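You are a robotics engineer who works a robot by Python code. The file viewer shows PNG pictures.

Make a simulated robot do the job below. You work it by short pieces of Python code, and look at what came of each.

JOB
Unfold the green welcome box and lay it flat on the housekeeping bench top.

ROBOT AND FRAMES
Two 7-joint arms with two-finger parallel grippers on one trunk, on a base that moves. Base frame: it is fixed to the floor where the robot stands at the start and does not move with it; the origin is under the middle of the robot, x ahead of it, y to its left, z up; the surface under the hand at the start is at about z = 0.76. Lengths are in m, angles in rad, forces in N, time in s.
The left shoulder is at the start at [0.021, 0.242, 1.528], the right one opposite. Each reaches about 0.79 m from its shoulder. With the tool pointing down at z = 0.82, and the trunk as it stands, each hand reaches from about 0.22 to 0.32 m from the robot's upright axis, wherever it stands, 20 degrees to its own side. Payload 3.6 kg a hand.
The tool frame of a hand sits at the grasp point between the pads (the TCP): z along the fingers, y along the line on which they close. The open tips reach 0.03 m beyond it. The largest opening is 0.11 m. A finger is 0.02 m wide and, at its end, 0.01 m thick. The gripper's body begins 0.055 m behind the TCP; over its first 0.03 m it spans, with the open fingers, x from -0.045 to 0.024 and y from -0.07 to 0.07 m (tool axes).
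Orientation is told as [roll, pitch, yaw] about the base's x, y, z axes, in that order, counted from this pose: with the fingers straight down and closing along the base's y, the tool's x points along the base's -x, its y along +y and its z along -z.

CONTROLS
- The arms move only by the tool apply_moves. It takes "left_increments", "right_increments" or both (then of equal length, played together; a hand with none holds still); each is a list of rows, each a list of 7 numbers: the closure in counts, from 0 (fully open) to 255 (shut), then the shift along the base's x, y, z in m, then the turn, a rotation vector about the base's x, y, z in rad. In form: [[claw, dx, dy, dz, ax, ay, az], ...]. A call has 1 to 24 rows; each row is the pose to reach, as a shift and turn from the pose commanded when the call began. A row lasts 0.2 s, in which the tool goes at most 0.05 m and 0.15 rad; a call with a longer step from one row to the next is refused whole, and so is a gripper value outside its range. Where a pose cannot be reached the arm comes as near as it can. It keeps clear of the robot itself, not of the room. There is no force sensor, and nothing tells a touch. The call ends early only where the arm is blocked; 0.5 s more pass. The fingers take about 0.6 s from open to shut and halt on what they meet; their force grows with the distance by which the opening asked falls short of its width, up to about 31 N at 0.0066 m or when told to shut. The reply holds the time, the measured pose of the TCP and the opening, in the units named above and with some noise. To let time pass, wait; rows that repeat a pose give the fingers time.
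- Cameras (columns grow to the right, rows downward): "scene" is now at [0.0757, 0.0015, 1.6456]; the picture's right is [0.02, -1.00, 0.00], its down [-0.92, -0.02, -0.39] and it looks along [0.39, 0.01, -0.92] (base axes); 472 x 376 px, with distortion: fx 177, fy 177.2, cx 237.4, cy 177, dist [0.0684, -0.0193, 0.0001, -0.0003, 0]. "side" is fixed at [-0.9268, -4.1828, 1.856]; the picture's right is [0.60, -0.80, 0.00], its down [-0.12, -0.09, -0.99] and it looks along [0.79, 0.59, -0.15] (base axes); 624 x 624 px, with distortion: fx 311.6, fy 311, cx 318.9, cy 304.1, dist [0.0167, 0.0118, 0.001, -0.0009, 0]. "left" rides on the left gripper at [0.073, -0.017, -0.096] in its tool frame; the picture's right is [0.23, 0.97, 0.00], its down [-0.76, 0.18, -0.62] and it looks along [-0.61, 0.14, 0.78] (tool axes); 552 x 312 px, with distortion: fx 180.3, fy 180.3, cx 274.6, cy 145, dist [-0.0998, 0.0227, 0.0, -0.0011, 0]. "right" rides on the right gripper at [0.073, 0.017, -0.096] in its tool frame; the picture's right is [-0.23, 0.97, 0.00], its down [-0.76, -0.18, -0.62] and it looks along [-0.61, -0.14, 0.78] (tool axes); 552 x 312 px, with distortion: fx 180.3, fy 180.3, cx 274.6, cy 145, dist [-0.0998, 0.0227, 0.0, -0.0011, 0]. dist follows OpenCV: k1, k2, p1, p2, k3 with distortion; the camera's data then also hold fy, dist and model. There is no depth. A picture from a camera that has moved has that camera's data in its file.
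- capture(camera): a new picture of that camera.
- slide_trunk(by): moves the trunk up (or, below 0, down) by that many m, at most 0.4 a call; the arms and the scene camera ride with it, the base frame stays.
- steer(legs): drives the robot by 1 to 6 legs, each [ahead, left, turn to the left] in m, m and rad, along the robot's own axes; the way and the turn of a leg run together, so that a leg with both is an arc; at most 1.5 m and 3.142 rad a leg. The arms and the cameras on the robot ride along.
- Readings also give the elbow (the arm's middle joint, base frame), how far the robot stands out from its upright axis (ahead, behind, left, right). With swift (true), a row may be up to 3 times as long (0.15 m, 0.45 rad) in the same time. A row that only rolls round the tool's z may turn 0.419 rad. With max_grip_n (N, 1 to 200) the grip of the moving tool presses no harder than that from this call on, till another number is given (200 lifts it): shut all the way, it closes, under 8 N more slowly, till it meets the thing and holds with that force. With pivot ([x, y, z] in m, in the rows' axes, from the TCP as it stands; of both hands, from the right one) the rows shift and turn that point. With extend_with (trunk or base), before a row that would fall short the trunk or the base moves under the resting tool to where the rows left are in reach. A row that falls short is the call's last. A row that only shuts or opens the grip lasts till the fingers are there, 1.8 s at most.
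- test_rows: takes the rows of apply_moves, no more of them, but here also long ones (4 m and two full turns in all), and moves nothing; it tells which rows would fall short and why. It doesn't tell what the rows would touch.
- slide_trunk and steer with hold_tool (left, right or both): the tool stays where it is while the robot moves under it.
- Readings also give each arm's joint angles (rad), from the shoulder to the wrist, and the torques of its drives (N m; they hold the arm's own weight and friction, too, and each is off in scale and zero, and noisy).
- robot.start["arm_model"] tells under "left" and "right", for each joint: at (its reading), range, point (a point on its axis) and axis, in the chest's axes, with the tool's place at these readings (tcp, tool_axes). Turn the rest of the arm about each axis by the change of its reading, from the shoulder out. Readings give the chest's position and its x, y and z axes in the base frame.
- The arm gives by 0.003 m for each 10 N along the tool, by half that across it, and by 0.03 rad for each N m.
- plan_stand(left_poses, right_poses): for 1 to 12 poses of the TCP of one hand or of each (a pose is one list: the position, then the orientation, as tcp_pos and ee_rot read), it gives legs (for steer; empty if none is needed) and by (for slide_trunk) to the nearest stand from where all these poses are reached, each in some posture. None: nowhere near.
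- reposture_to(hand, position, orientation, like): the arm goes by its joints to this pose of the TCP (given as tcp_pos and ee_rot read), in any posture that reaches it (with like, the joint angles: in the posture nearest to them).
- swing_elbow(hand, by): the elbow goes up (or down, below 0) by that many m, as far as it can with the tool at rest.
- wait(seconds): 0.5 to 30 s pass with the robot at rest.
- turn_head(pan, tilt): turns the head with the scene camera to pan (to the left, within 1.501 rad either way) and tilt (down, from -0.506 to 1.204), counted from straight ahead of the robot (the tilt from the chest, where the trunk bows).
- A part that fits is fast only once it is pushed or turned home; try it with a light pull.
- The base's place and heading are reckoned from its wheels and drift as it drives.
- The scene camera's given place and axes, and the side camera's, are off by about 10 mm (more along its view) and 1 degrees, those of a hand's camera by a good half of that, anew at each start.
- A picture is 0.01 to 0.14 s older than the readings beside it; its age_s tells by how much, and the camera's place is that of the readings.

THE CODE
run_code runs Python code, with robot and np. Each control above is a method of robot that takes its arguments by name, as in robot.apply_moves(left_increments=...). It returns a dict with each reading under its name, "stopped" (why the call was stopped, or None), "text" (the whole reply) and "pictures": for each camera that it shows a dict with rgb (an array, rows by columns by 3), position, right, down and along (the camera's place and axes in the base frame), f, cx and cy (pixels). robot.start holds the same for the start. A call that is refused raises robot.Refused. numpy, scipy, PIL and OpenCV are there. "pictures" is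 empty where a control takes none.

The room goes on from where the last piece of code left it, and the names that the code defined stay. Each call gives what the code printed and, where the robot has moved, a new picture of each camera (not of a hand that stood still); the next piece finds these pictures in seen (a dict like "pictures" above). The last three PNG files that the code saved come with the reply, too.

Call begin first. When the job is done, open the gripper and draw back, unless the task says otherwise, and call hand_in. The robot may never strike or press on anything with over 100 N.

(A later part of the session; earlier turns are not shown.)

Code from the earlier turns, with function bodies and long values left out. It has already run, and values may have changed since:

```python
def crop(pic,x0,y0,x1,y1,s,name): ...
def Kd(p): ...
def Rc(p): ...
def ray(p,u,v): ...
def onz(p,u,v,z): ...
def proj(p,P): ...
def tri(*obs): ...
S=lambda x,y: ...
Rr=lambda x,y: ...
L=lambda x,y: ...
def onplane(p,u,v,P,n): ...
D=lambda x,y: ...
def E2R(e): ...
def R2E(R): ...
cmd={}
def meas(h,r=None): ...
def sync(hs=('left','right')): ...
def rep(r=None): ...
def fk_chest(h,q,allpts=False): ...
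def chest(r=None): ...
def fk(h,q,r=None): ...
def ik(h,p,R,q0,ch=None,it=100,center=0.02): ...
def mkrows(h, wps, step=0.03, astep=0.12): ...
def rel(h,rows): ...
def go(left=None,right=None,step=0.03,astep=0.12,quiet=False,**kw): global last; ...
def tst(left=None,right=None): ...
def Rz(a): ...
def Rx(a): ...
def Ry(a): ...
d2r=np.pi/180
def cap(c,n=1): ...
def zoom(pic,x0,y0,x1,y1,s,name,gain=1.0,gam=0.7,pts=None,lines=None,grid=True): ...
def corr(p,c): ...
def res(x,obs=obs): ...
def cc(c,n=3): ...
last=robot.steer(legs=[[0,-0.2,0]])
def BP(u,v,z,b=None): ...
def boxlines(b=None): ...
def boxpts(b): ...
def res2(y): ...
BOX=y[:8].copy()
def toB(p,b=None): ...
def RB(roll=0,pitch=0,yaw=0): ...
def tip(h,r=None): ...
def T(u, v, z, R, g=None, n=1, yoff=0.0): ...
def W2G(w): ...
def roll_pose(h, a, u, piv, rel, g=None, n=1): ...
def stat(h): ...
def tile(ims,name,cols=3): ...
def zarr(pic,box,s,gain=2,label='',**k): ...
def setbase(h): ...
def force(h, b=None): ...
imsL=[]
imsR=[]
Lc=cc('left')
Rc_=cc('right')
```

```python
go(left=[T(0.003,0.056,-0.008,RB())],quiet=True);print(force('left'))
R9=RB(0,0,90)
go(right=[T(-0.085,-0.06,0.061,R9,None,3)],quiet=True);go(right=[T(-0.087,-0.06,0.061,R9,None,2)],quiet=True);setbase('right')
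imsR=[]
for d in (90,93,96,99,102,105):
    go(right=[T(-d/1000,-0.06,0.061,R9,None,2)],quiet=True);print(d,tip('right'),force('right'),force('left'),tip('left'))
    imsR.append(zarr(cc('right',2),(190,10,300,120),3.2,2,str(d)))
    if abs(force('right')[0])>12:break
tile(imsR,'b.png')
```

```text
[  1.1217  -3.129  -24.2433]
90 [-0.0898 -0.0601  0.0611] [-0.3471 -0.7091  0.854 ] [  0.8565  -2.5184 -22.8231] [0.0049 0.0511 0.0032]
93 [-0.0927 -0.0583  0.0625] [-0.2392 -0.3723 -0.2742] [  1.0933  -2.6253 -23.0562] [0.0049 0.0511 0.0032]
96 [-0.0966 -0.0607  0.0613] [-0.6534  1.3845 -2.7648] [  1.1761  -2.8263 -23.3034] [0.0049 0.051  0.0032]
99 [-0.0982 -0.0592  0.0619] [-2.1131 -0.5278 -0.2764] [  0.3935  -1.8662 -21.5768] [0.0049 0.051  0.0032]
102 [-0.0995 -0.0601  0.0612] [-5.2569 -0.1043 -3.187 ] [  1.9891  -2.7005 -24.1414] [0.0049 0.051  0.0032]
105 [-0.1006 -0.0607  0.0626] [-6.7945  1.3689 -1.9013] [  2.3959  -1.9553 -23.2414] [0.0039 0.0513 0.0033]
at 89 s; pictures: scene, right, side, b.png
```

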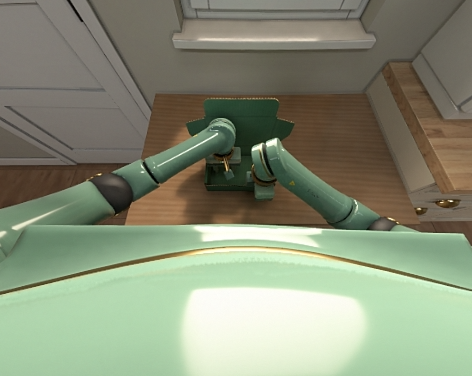

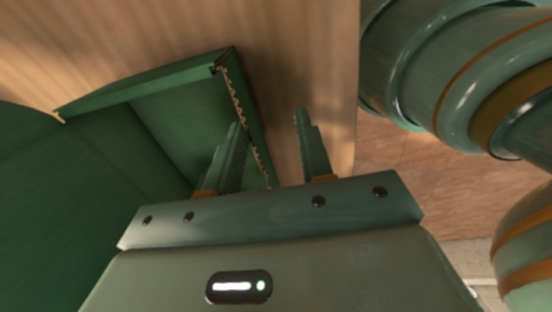

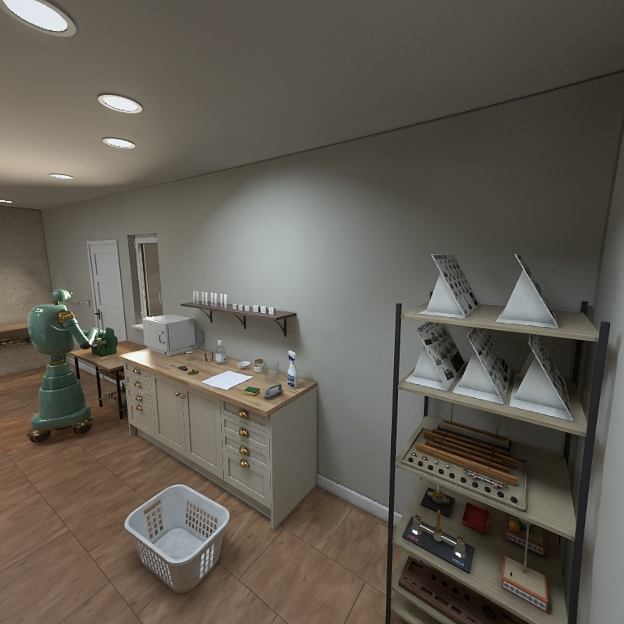

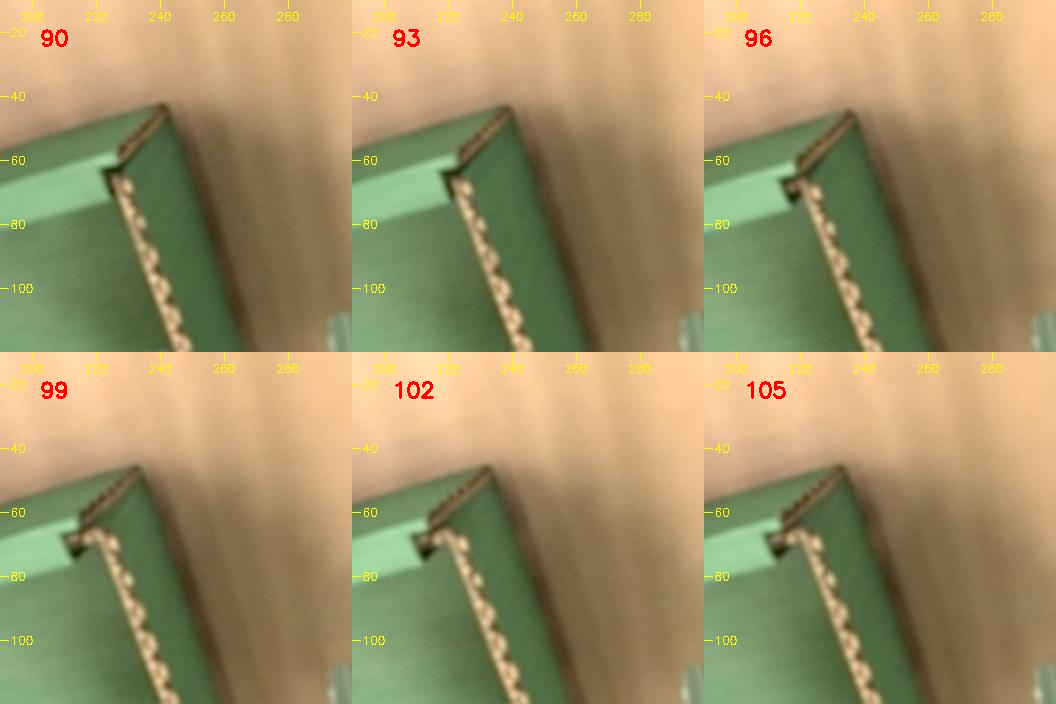

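```python
go(right=[T(-0.085,-0.06,0.061,R9,None,3),T(-0.08,-0.06,0.10,R9),T(-0.03,-0.13,0.11,RB(0,0,45)),T(-0.005,-0.1135,0.10,RB(),W2G(0.03))],quiet=True)
go(left=[T(0.003,0.056,0.01,RB(),None,2),T(0.012,0.015,0.01,RB(),W2G(0.04),3)],quiet=True);setbase('left')
go(left=[T(0.010,0.017,-0.005,RB(),None,3)],quiet=True);print(force('left'),tip('left'))
ref=cc('left',8);Rc_=cc('right',4)
zoom(ref,0,0,200,190,5,'a.png',gain=3.5);zoom(Rc_,200,0,400,190,4,'b.png',gain=2,lines=boxlines())
```

```text
[  0.2859   0.4657 -17.8739] [0.0113 0.0136 0.0031]
at 95 s; pictures: scene, right, left, side, a.png, b.png
```

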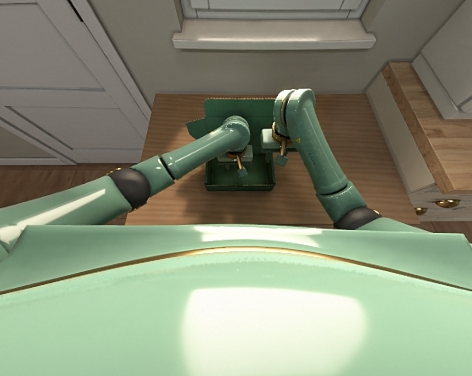

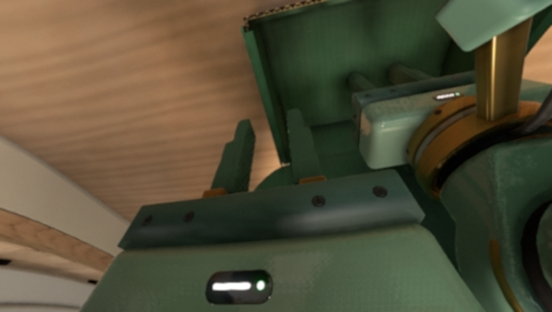

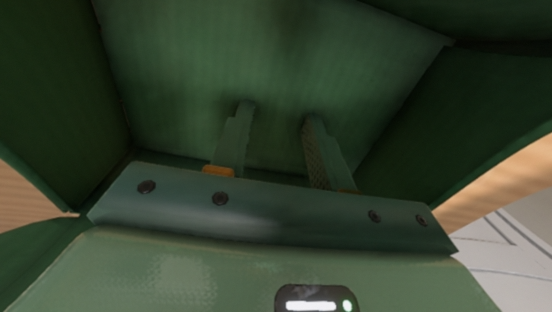

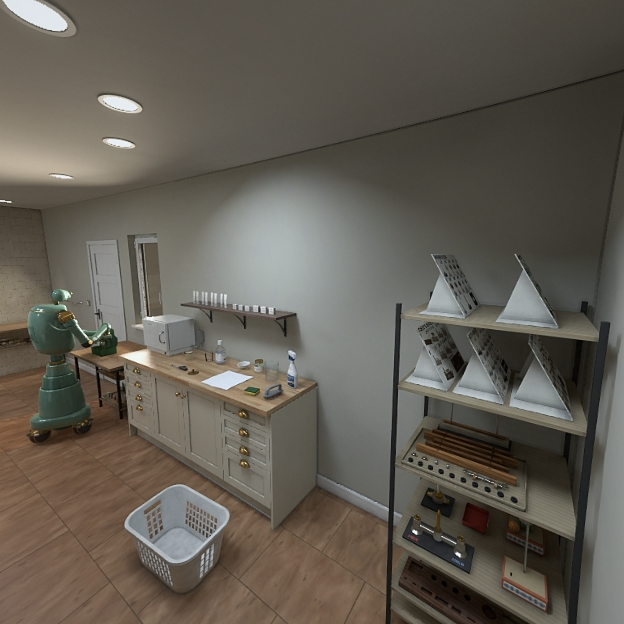

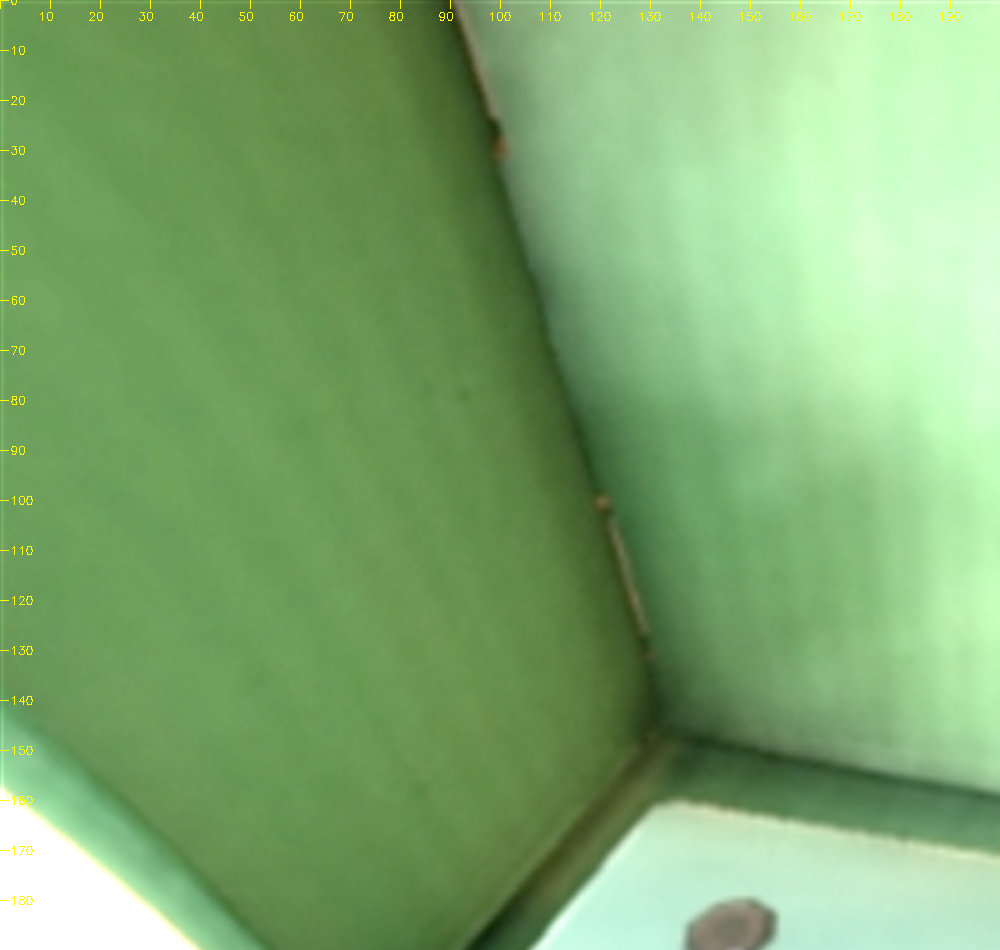

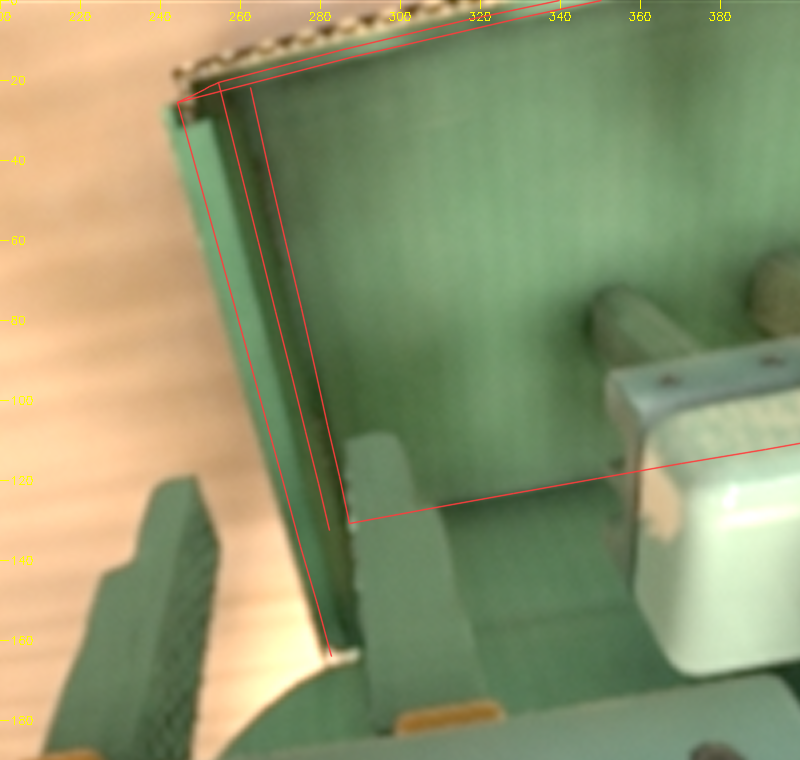

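```python
go(right=[T(-0.005,-0.1140,0.063,RB(-4),None,4)],quiet=True);go(right=[(None,None,None,2)],quiet=True);setbase('right');stat('right')
go(right=[(None,None,255)],quiet=True);stat('right');print(force('right'))
ims=[zarr(ref,(90,80,150,160),5.5,4,'ref')];PS=[ref];imsR=[]
for a in (-4,3,10,17,24):
    w=0.009*np.cos(a*d2r)+0.008*np.sin(abs(a)*d2r)
    go(right=[roll_pose('right',a,-0.005,(-0.1188,0.0625),(w/2,0),None,1)],quiet=True);stat('right');print('   F',force('right'))
    p=cc('left',4);PS.append(p);ims.append(zarr(p,(90,80,150,160),5.5,4,str(a)));imsR.append(zarr(cc('right',2),(215,0,285,70),5,2,str(a)))
tile(ims,'a.png');tile(imsR,'b.png')
```

```text
right tip [-0.0048 -0.1138  0.0642] err [0.2 0.2 1.2] rot [-4.3 -0.1  0.1] w 0.0301 tq [ 9.86 -2.36  1.19  6.52 -0.05  0.05  0.04]
right tip [-0.0044 -0.1138  0.0623] err [ 0.6  0.2 -0.7] rot [-4.4 -0.2 -0.1] w 0.0089 tq [ 9.48 -4.25  0.3   6.72  0.55  0.32 -0.05]
[ 0.8958  3.7499 -1.3558]
right tip [-0.0044 -0.1138  0.0623] err [0.6 0.2 0.2] rot [-4.4 -0.2 -0.2] w 0.0089 tq [ 8.39 -4.19  0.42  5.52  0.49  0.12 -0.1 ]
   F [ 2.9501  4.2556 -6.6553]
right tip [-0.0044 -0.1144  0.0641] err [ 0.6 -0.3  1.3] rot [ 2.3 -0.5 -0.3] w 0.0086 tq [ 8.44 -3.81 -0.06  5.46  0.66  0.6  -0.01]
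   F [-0.6483  3.7331 -3.6681]
right tip [-0.0051 -0.115   0.0639] err [-0.1 -1.2  0.5] rot [ 9.1 -0.5 -0.2] w 0.0093 tq [ 8.56 -3.49 -0.28  6.25  0.71  0.56  0.05]
   F [-1.1688  3.4923 -1.5689]
right tip [-0.0044 -0.114   0.0648] err [ 0.6 -0.4  0.7] rot [16.2 -0.5 -0.4] w 0.0103 tq [ 7.76 -4.15 -0.92  5.52  1.02  0.62  0.  ]
   F [-0.365   6.0643 -4.3267]
right tip [-0.0054 -0.1149  0.0653] err [-0.4 -1.4  0.5] rot [23.1 -0.5 -0.2] w 0.0102 tq [ 7.92 -3.42 -1.92  6.    1.14  1.08  0.11]
   F [-3.692   5.1088 -0.3429]
at 101 s; pictures: scene, right, side, a.png, b.png
```

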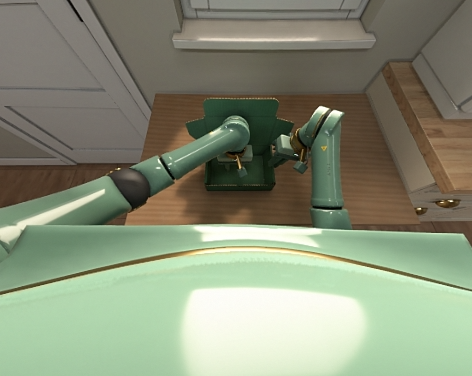

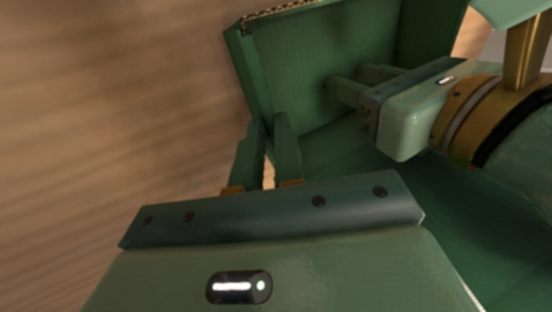

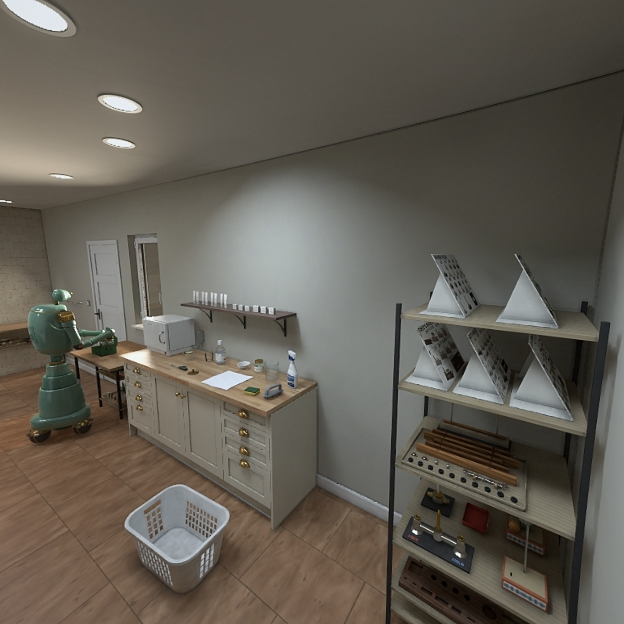

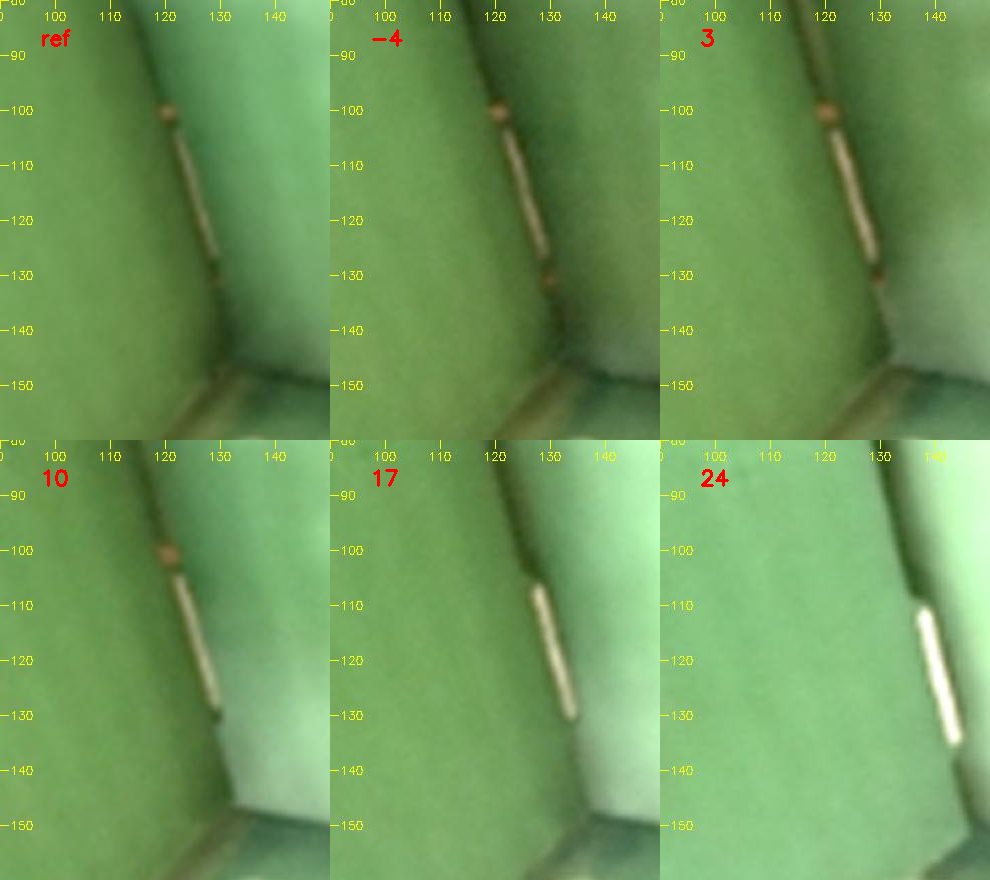

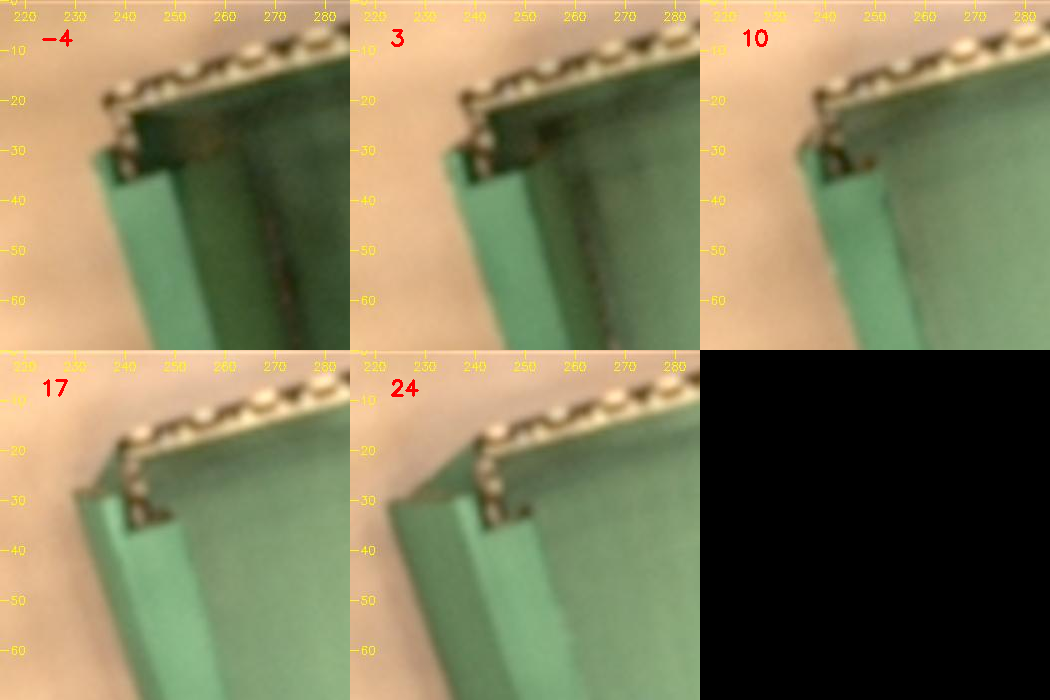

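```python
ims=[]
for a in (31,38,45,52,59,66):
    w=max(last['right_grip_width'],0.009)+0.0005
    go(right=[roll_pose('right',a,-0.005,(-0.1198,0.063),(w/2,0),None,1)],quiet=True);stat('right');print('   F',force('right'))
    p=cc('left',1);ims.append(zarr(p,(0,0,250,230),1.5,3,str(a)))
    if last['right_grip_width']<0.004:break
tile(ims,'a.png')
```

```text
right tip [-0.0046 -0.1158  0.0666] err [ 0.4 -0.5  0.8] rot [30.4 -0.4 -0.4] w 0.0111 tq [ 8.53 -2.21 -1.15  5.64  0.92  0.75 -0.16]
   F [-2.7092  3.7995 -0.1787]
right tip [-0.0055 -0.1156  0.0666] err [-0.5 -0.3  0.1] rot [37.5 -0.3 -0.5] w 0.0107 tq [ 7.9  -1.53 -1.7   5.73  0.85  0.9  -0.04]
   F [-4.8693  2.7338  1.1612]
right tip [-0.0042 -0.1171  0.0707] err [ 0.8 -1.3  3.7] rot [44.9 -0.3 -0.5] w 0.008 tq [ 6.29 -1.6  -1.83  4.49 -0.1   0.02  0.1 ]
   F [-2.9377  3.5944 -5.3083]
right tip [-0.0046 -0.1176  0.0705] err [ 0.4 -0.7  3.8] rot [52.1 -0.2 -0.4] w 0.0081 tq [ 6.25 -1.38 -1.82  3.41 -0.52 -0.28  0.04]
   F [-2.9418  3.9032 -6.8805]
!! None ["right hand out of reach, approached as far as the arm can: row 1 (row 1: the arm would meet the robot's body; short by 0.002 m and 0.052 rad)"]
t 105.0 stopped None
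  left [ 0.4176 -0.1844  0.7931] [-0.003 -0.004  0.04 ] w 0.04 err [ 1.5 -2.7  8.1] elbow [0.2423 0.0427 1.0071] q [ 0.68  0.08 -1.06  1.31  1.16 -1.9   1.62]
  right [ 0.4079 -0.3401  0.8487] [ 0.917 -0.005  0.037] w 0.0081 err [0.2 2.1 6.2] elbow [ 0.1367 -0.4038  0.9582] q [ 0.27 -0.14  0.33  1.56  2.88  2.49  2.03]
right tip [-0.0045 -0.1171  0.0705] err [0. 0. 0.] rot [52.5 -0.3 -0.3] w 0.0081 tq [ 5.65 -0.93 -1.51  2.96 -0.73 -0.7  -0.19]
   F [-2.0902  3.8305 -8.8699]
!! None ["right hand out of reach, approached as far as the arm can: row 1 (row 1: the arm would meet the robot's body; short by 0.005 m and 0.122 rad)"]
t 105.2 stopped None
  left [ 0.4176 -0.1844  0.7931] [-0.003 -0.004  0.04 ] w 0.04 err [ 1.5 -2.7  8.1] elbow [0.2423 0.0427 1.0071] q [ 0.68  0.08 -1.06  1.31  1.16 -1.9   1.62]
  right [ 0.4079 -0.3401  0.8487] [ 0.917 -0.005  0.037] w 0.0081 err [0.1 4.3 9.2] elbow [ 0.14   -0.4053  0.9597] q [ 0.27 -0.14  0.33  1.56  2.88  2.49  2.03]
right tip [-0.0045 -0.1171  0.0705] err [0. 0. 0.] rot [52.5 -0.3 -0.3] w 0.0081 tq [ 5.43 -0.63 -1.66  3.22 -0.73 -0.7  -0.14]
   F [-2.5204  3.2926 -8.5076]
at 105 s; pictures: scene, right, side, a.png
```

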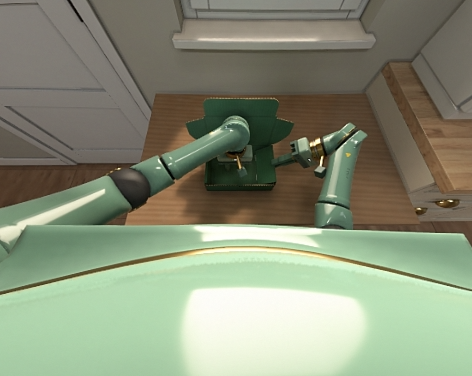

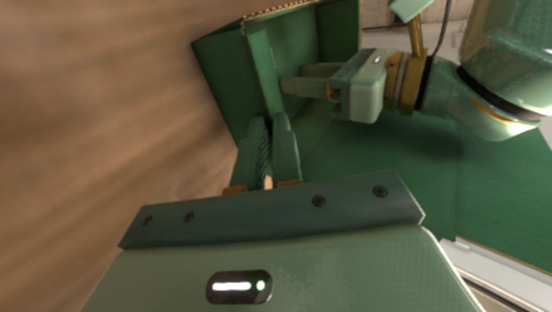

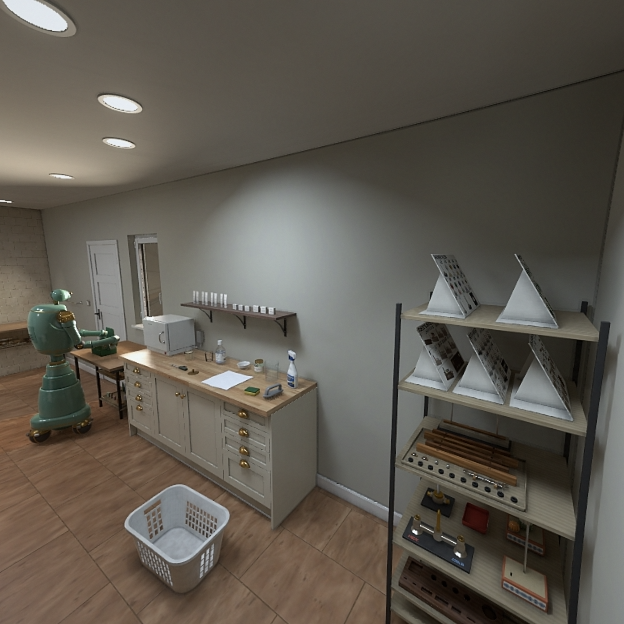

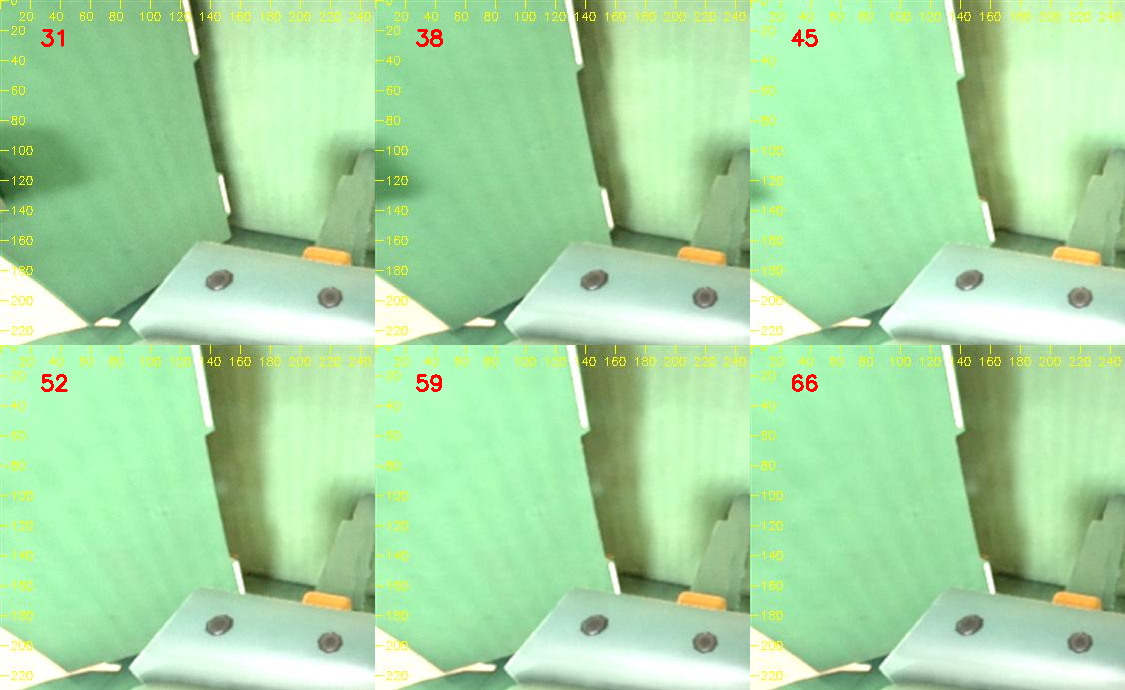

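```python
Lc=cc('left',4)
def onu(p,px,py,u): return toB(onplane(p,px,py,BP(u,0,0),Rz(BOX[2])@[1,0,0]))
def onv(p,px,py,v): return toB(onplane(p,px,py,BP(0,v,0),Rz(BOX[2])@[0,1,0]))
def onh(p,px,py,z): return toB(onz(p,px,py,BOX[6]+z))
print(onh(ref,100,30,0.003),onh(ref,120.5,100.5,0.003),onh(ref,130,131,0.003))
print(onu(Lc,141,57,-0.028),onu(Lc,158,143,0.024))
for a in (-45,-55):
    p=T(0.0,-0.065,0.016,RB(a));print(ik('left',p[0],p[1],last['left_joint angles']),tst(left=[T(0.01,0.0,0.07,RB()),T(0,-0.03,0.06,RB(a)),p]))
zoom(Lc,0,0,250,230,4,'a.png',gain=2)
```

```text
[-0.0254 -0.1087  0.003 ] [ 0.0231 -0.1089  0.003 ] [ 0.0524 -0.1087  0.003 ]
[-0.028  -0.0585  0.0437] [ 0.024  -0.0598  0.0413]
(array([ 0.5325,  0.2217, -0.9556,  1.3527,  1.3934, -1.0695,  0.9073]), np.float64(1.9638418250041014e-16), np.float64(1.468993316569979e-16)) every row is in reach
(array([ 0.4596,  0.2099, -0.8478,  1.2759,  1.5975, -1.0094,  0.5933]), np.float64(3.3103687685155823e-16), np.float64(3.2448032863279794e-16)) every row is in reach
at 105 s; pictures: scene, side, a.png
```

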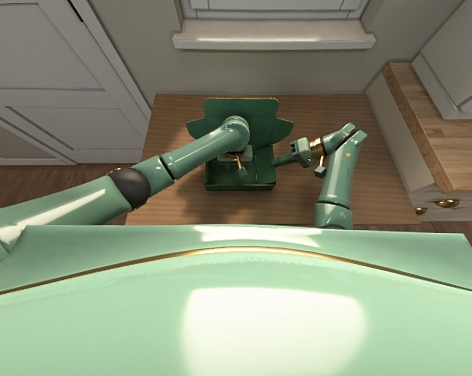

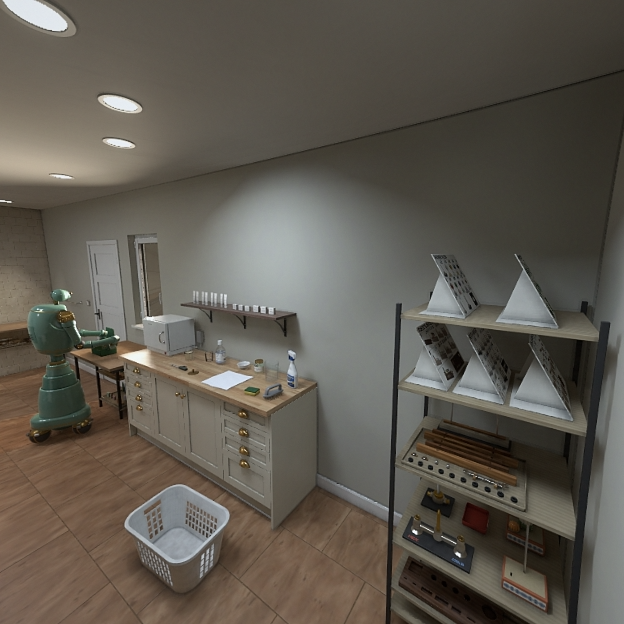

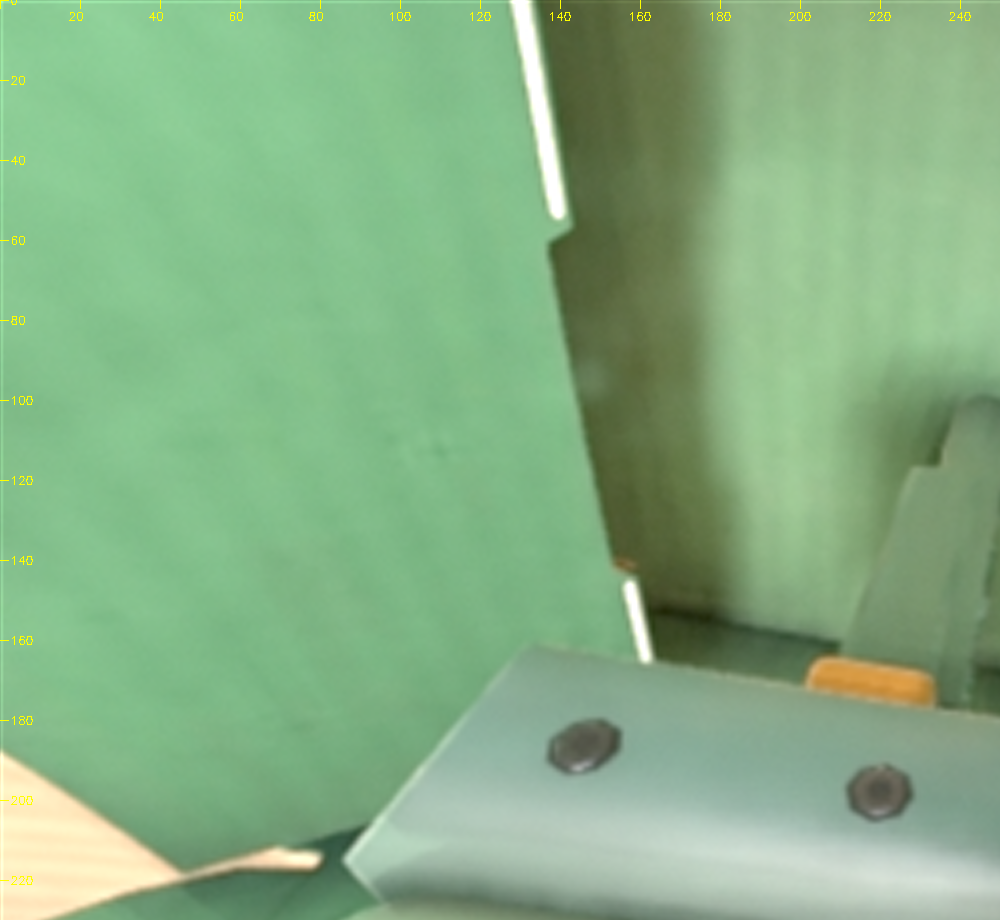

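```python
go(left=[T(0.010,0.015,0.012,RB(),None,3),T(0.005,0.005,0.05,RB(),255),T(0.0,-0.02,0.06,RB(-25)),T(0,-0.035,0.045,RB(-52))],quiet=True)
stat('left');stat('right');setbase('left')
go(left=[T(0,-0.05,0.025,RB(-52)),T(0,-0.072,0.016,RB(-52))],step=0.012,quiet=True);stat('left');print(force('left'))
Lc=cc('left',2);zoom(Lc,100,0,400,200,3.3,'a.png',gain=2)
```

```text
left tip [-0.0004 -0.0361  0.0443] err [-0.4 -1.1 -0.7] rot [-51.9  -0.1  -0.3] w 0.0001 tq [10.23 -1.81  2.39  6.12  0.6   0.53  0.05]
right tip [-0.0056 -0.1174  0.0694] err [-1.  -0.3 -1.1] rot [52.5 -0.3 -0.3] w 0.0081 tq [ 5.68 -0.14 -1.39  3.11 -0.87 -0.97 -0.13]
left tip [ 0.0001 -0.0759  0.0187] err [ 0.1 -3.9  2.7] rot [-51.9   0.1  -0.3] w 0.0001 tq [10.27 -2.54  1.78  6.71  0.54  0.49  0.04]
[-0.1836 -1.0697 -0.2915]
at 110 s; pictures: scene, left, side, a.png
```

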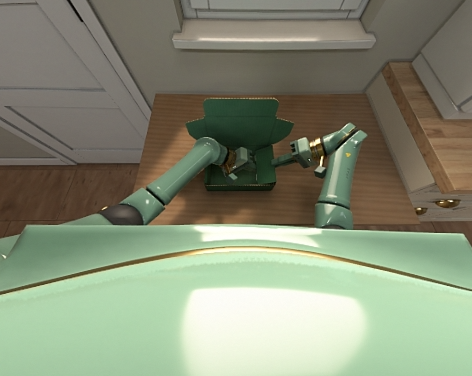

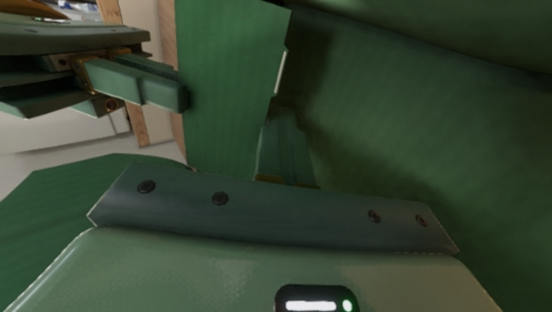

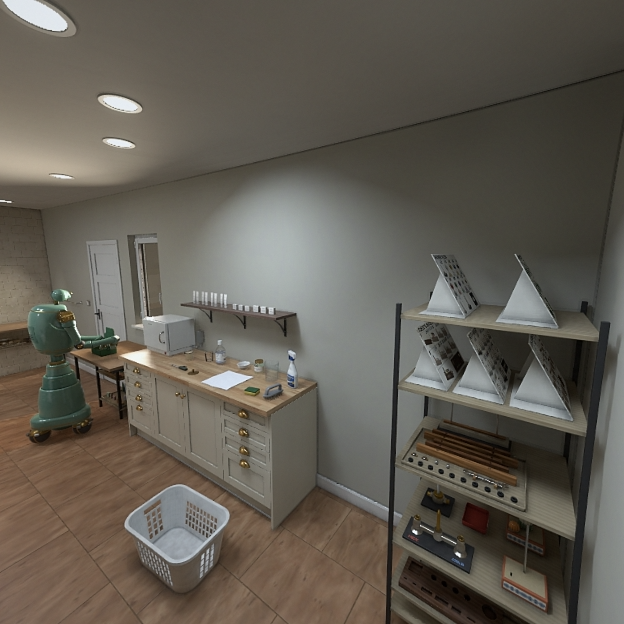

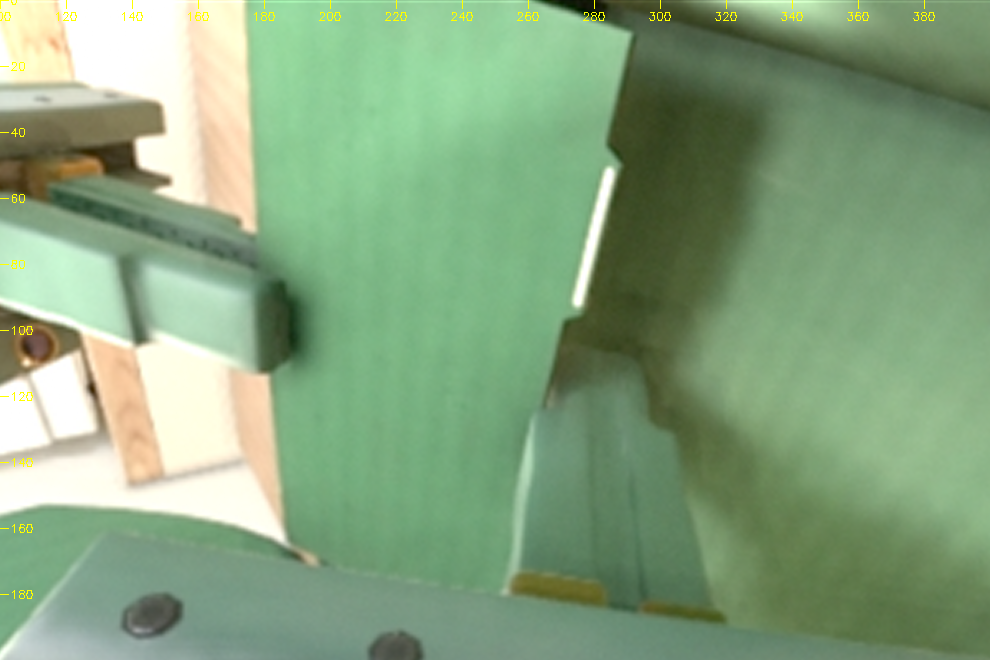

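```python
go(right=[(None,None,W2G(0.025),3)],quiet=True)
p,R=cmd['right'];go(right=[(p-R[:,2]*0.03,R),T(-0.005,-0.19,0.12,RB(30))],quiet=True);stat('right');sync(['right'])
ims=[zarr(cc('left',1),(120,0,420,200),1.8,2,'free')]
for v,z in ((-0.070,0.028),(-0.066,0.042),(-0.068,0.056)):
    go(left=[T(0,v,z,RB(-52),None,2)],quiet=True);print(tip('left'),force('left'))
    ims.append(zarr(cc('left',1),(120,0,420,200),1.8,2,str(z)))
tile(ims,'a.png',2)
```

```text
right tip [-0.0073 -0.191   0.1154] err [-2.3 -1.  -4.6] rot [29.6  0.1  0. ] w 0.0251 tq [9.35 2.24 0.6  6.22 0.34 0.46 0.07]
[-0.0001 -0.0715  0.0278] [-0.2148 -0.6021  0.3552]
[-0.0001 -0.0681  0.0418] [-0.0424 -0.9322 -0.0227]
[-0.0004 -0.0699  0.0563] [ 0.0335 -0.9479 -0.1018]
at 116 s; pictures: scene, right, left, side, a.png
```

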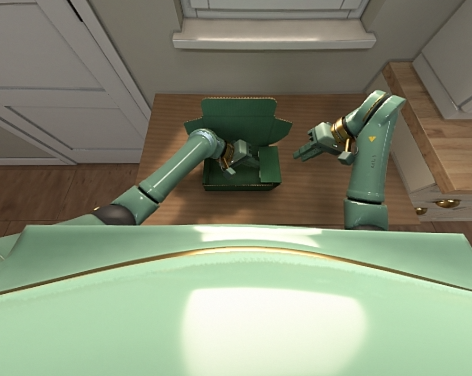

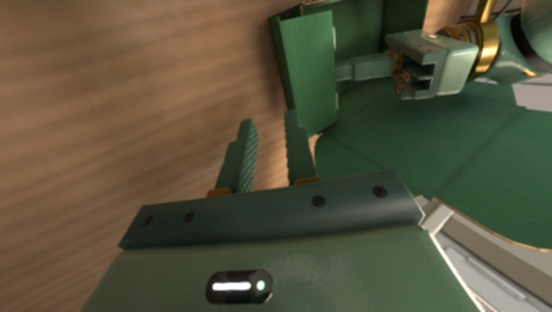

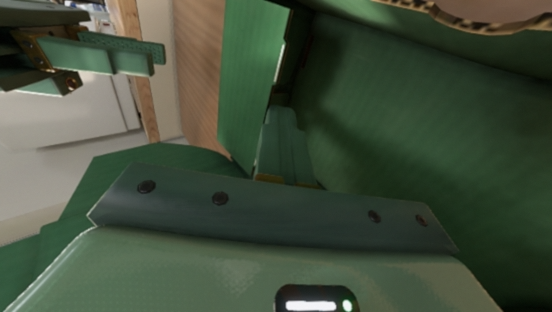

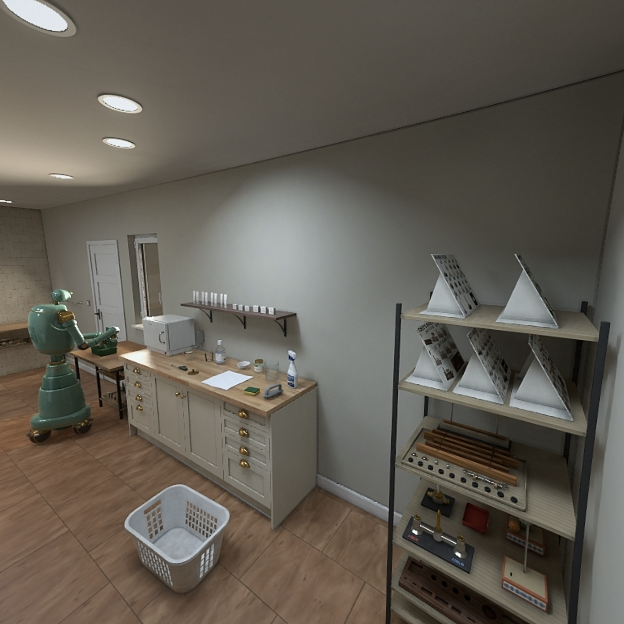

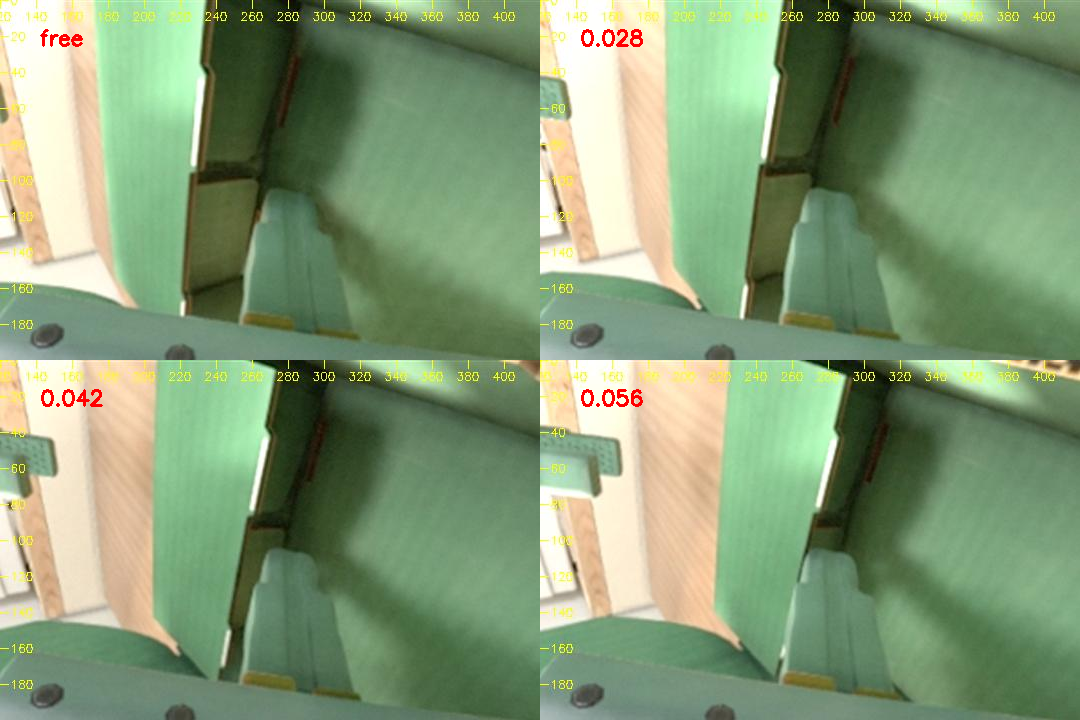

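```python
Lc=cc('left',3);Rc_=cc('right',3);Sc=cc('scene',3)
zoom(Lc,180,0,340,200,5,'a.png',gain=2);zoom(Rc_,250,0,410,160,6,'b.png',gain=2,lines=boxlines());zoom(Sc,180,90,310,200,7,'c.png',gain=1.8,lines=boxlines())
```

```text
at 116 s; pictures: a.png, b.png, c.png
```

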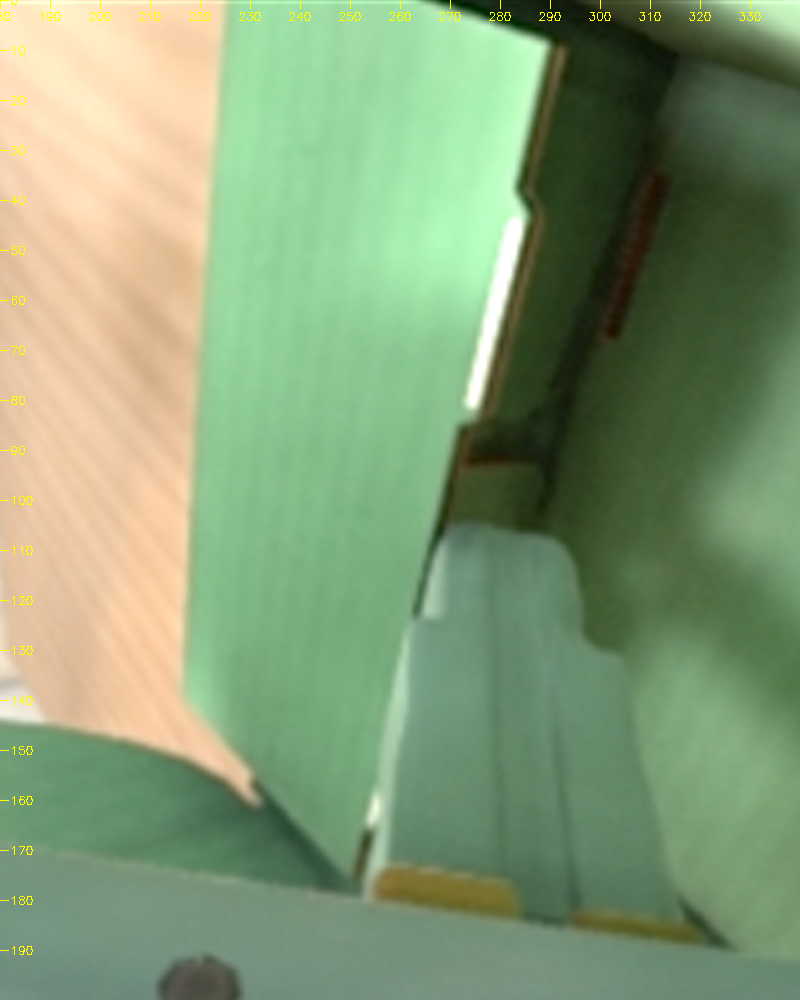

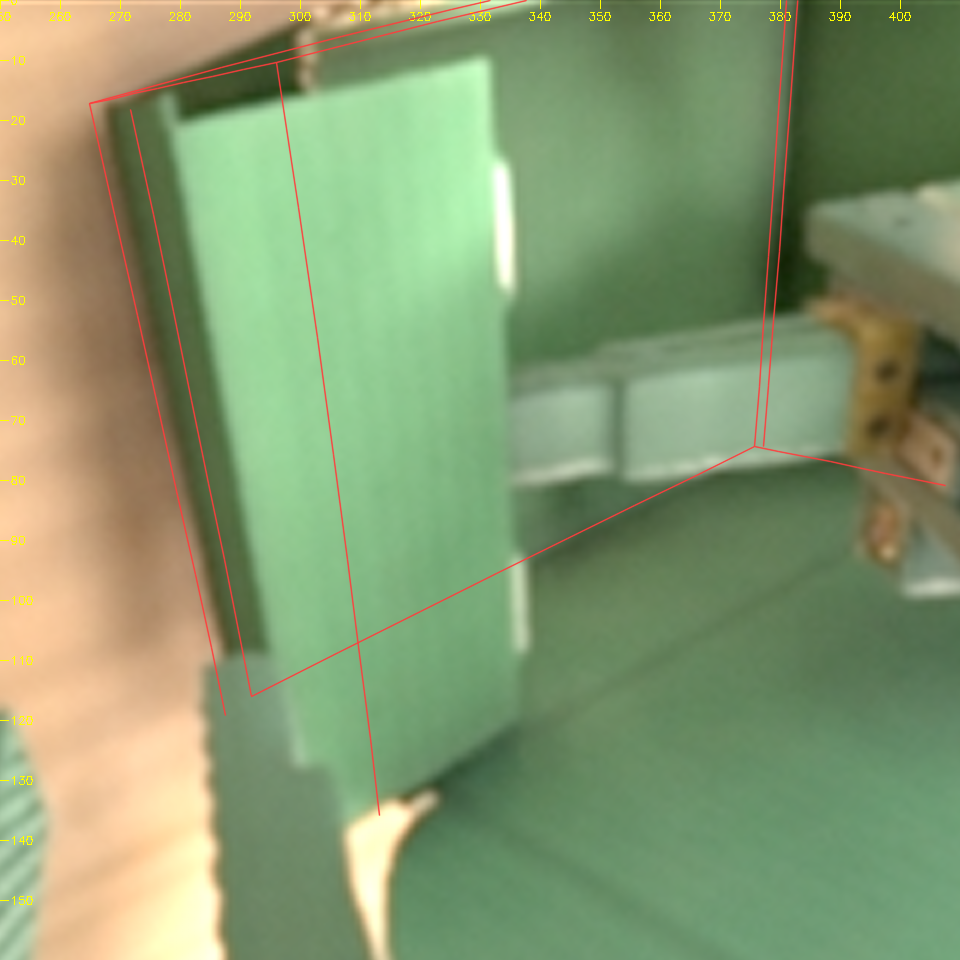

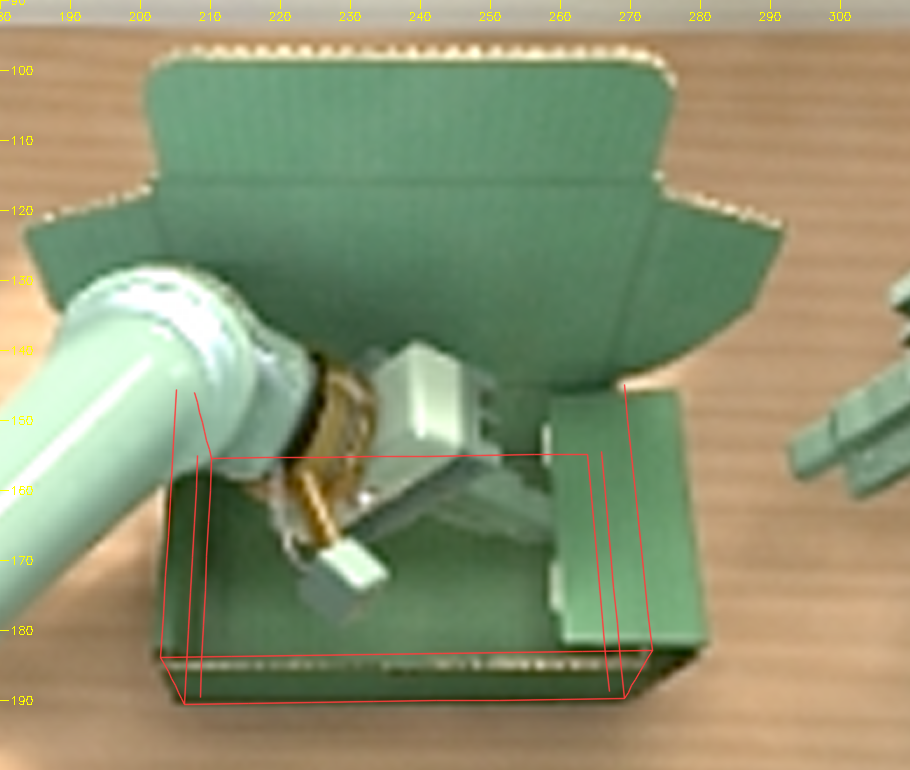

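```python
go(right=[T(-0.005,-0.26,0.13,RB(20))],quiet=True)
ims=[]
for v,z in ((-0.082,0.068),(-0.092,0.082),(-0.108,0.094),(-0.13,0.10)):
    go(left=[T(0,v,z,RB(-52),None,2)],quiet=True);print(tip('left'),force('left'))
    ims.append(zarr(cc('right',1),(260,0,480,160),2.4,2,str(z),lines=boxlines()))
tile(ims,'a.png',2)
```

```text
[-0.0005 -0.0845  0.0701] [ 0.5749 -2.0726 -0.3909]
[-0.0017 -0.094   0.0828] [ 0.9146 -2.8301 -0.3567]
[-0.0015 -0.1092  0.0936] [ 0.7049 -2.6159  0.0673]
[-0.0006 -0.1327  0.1004] [ 1.856  -5.0686 -1.2142]
at 120 s; pictures: scene, right, left, side, a.png
```

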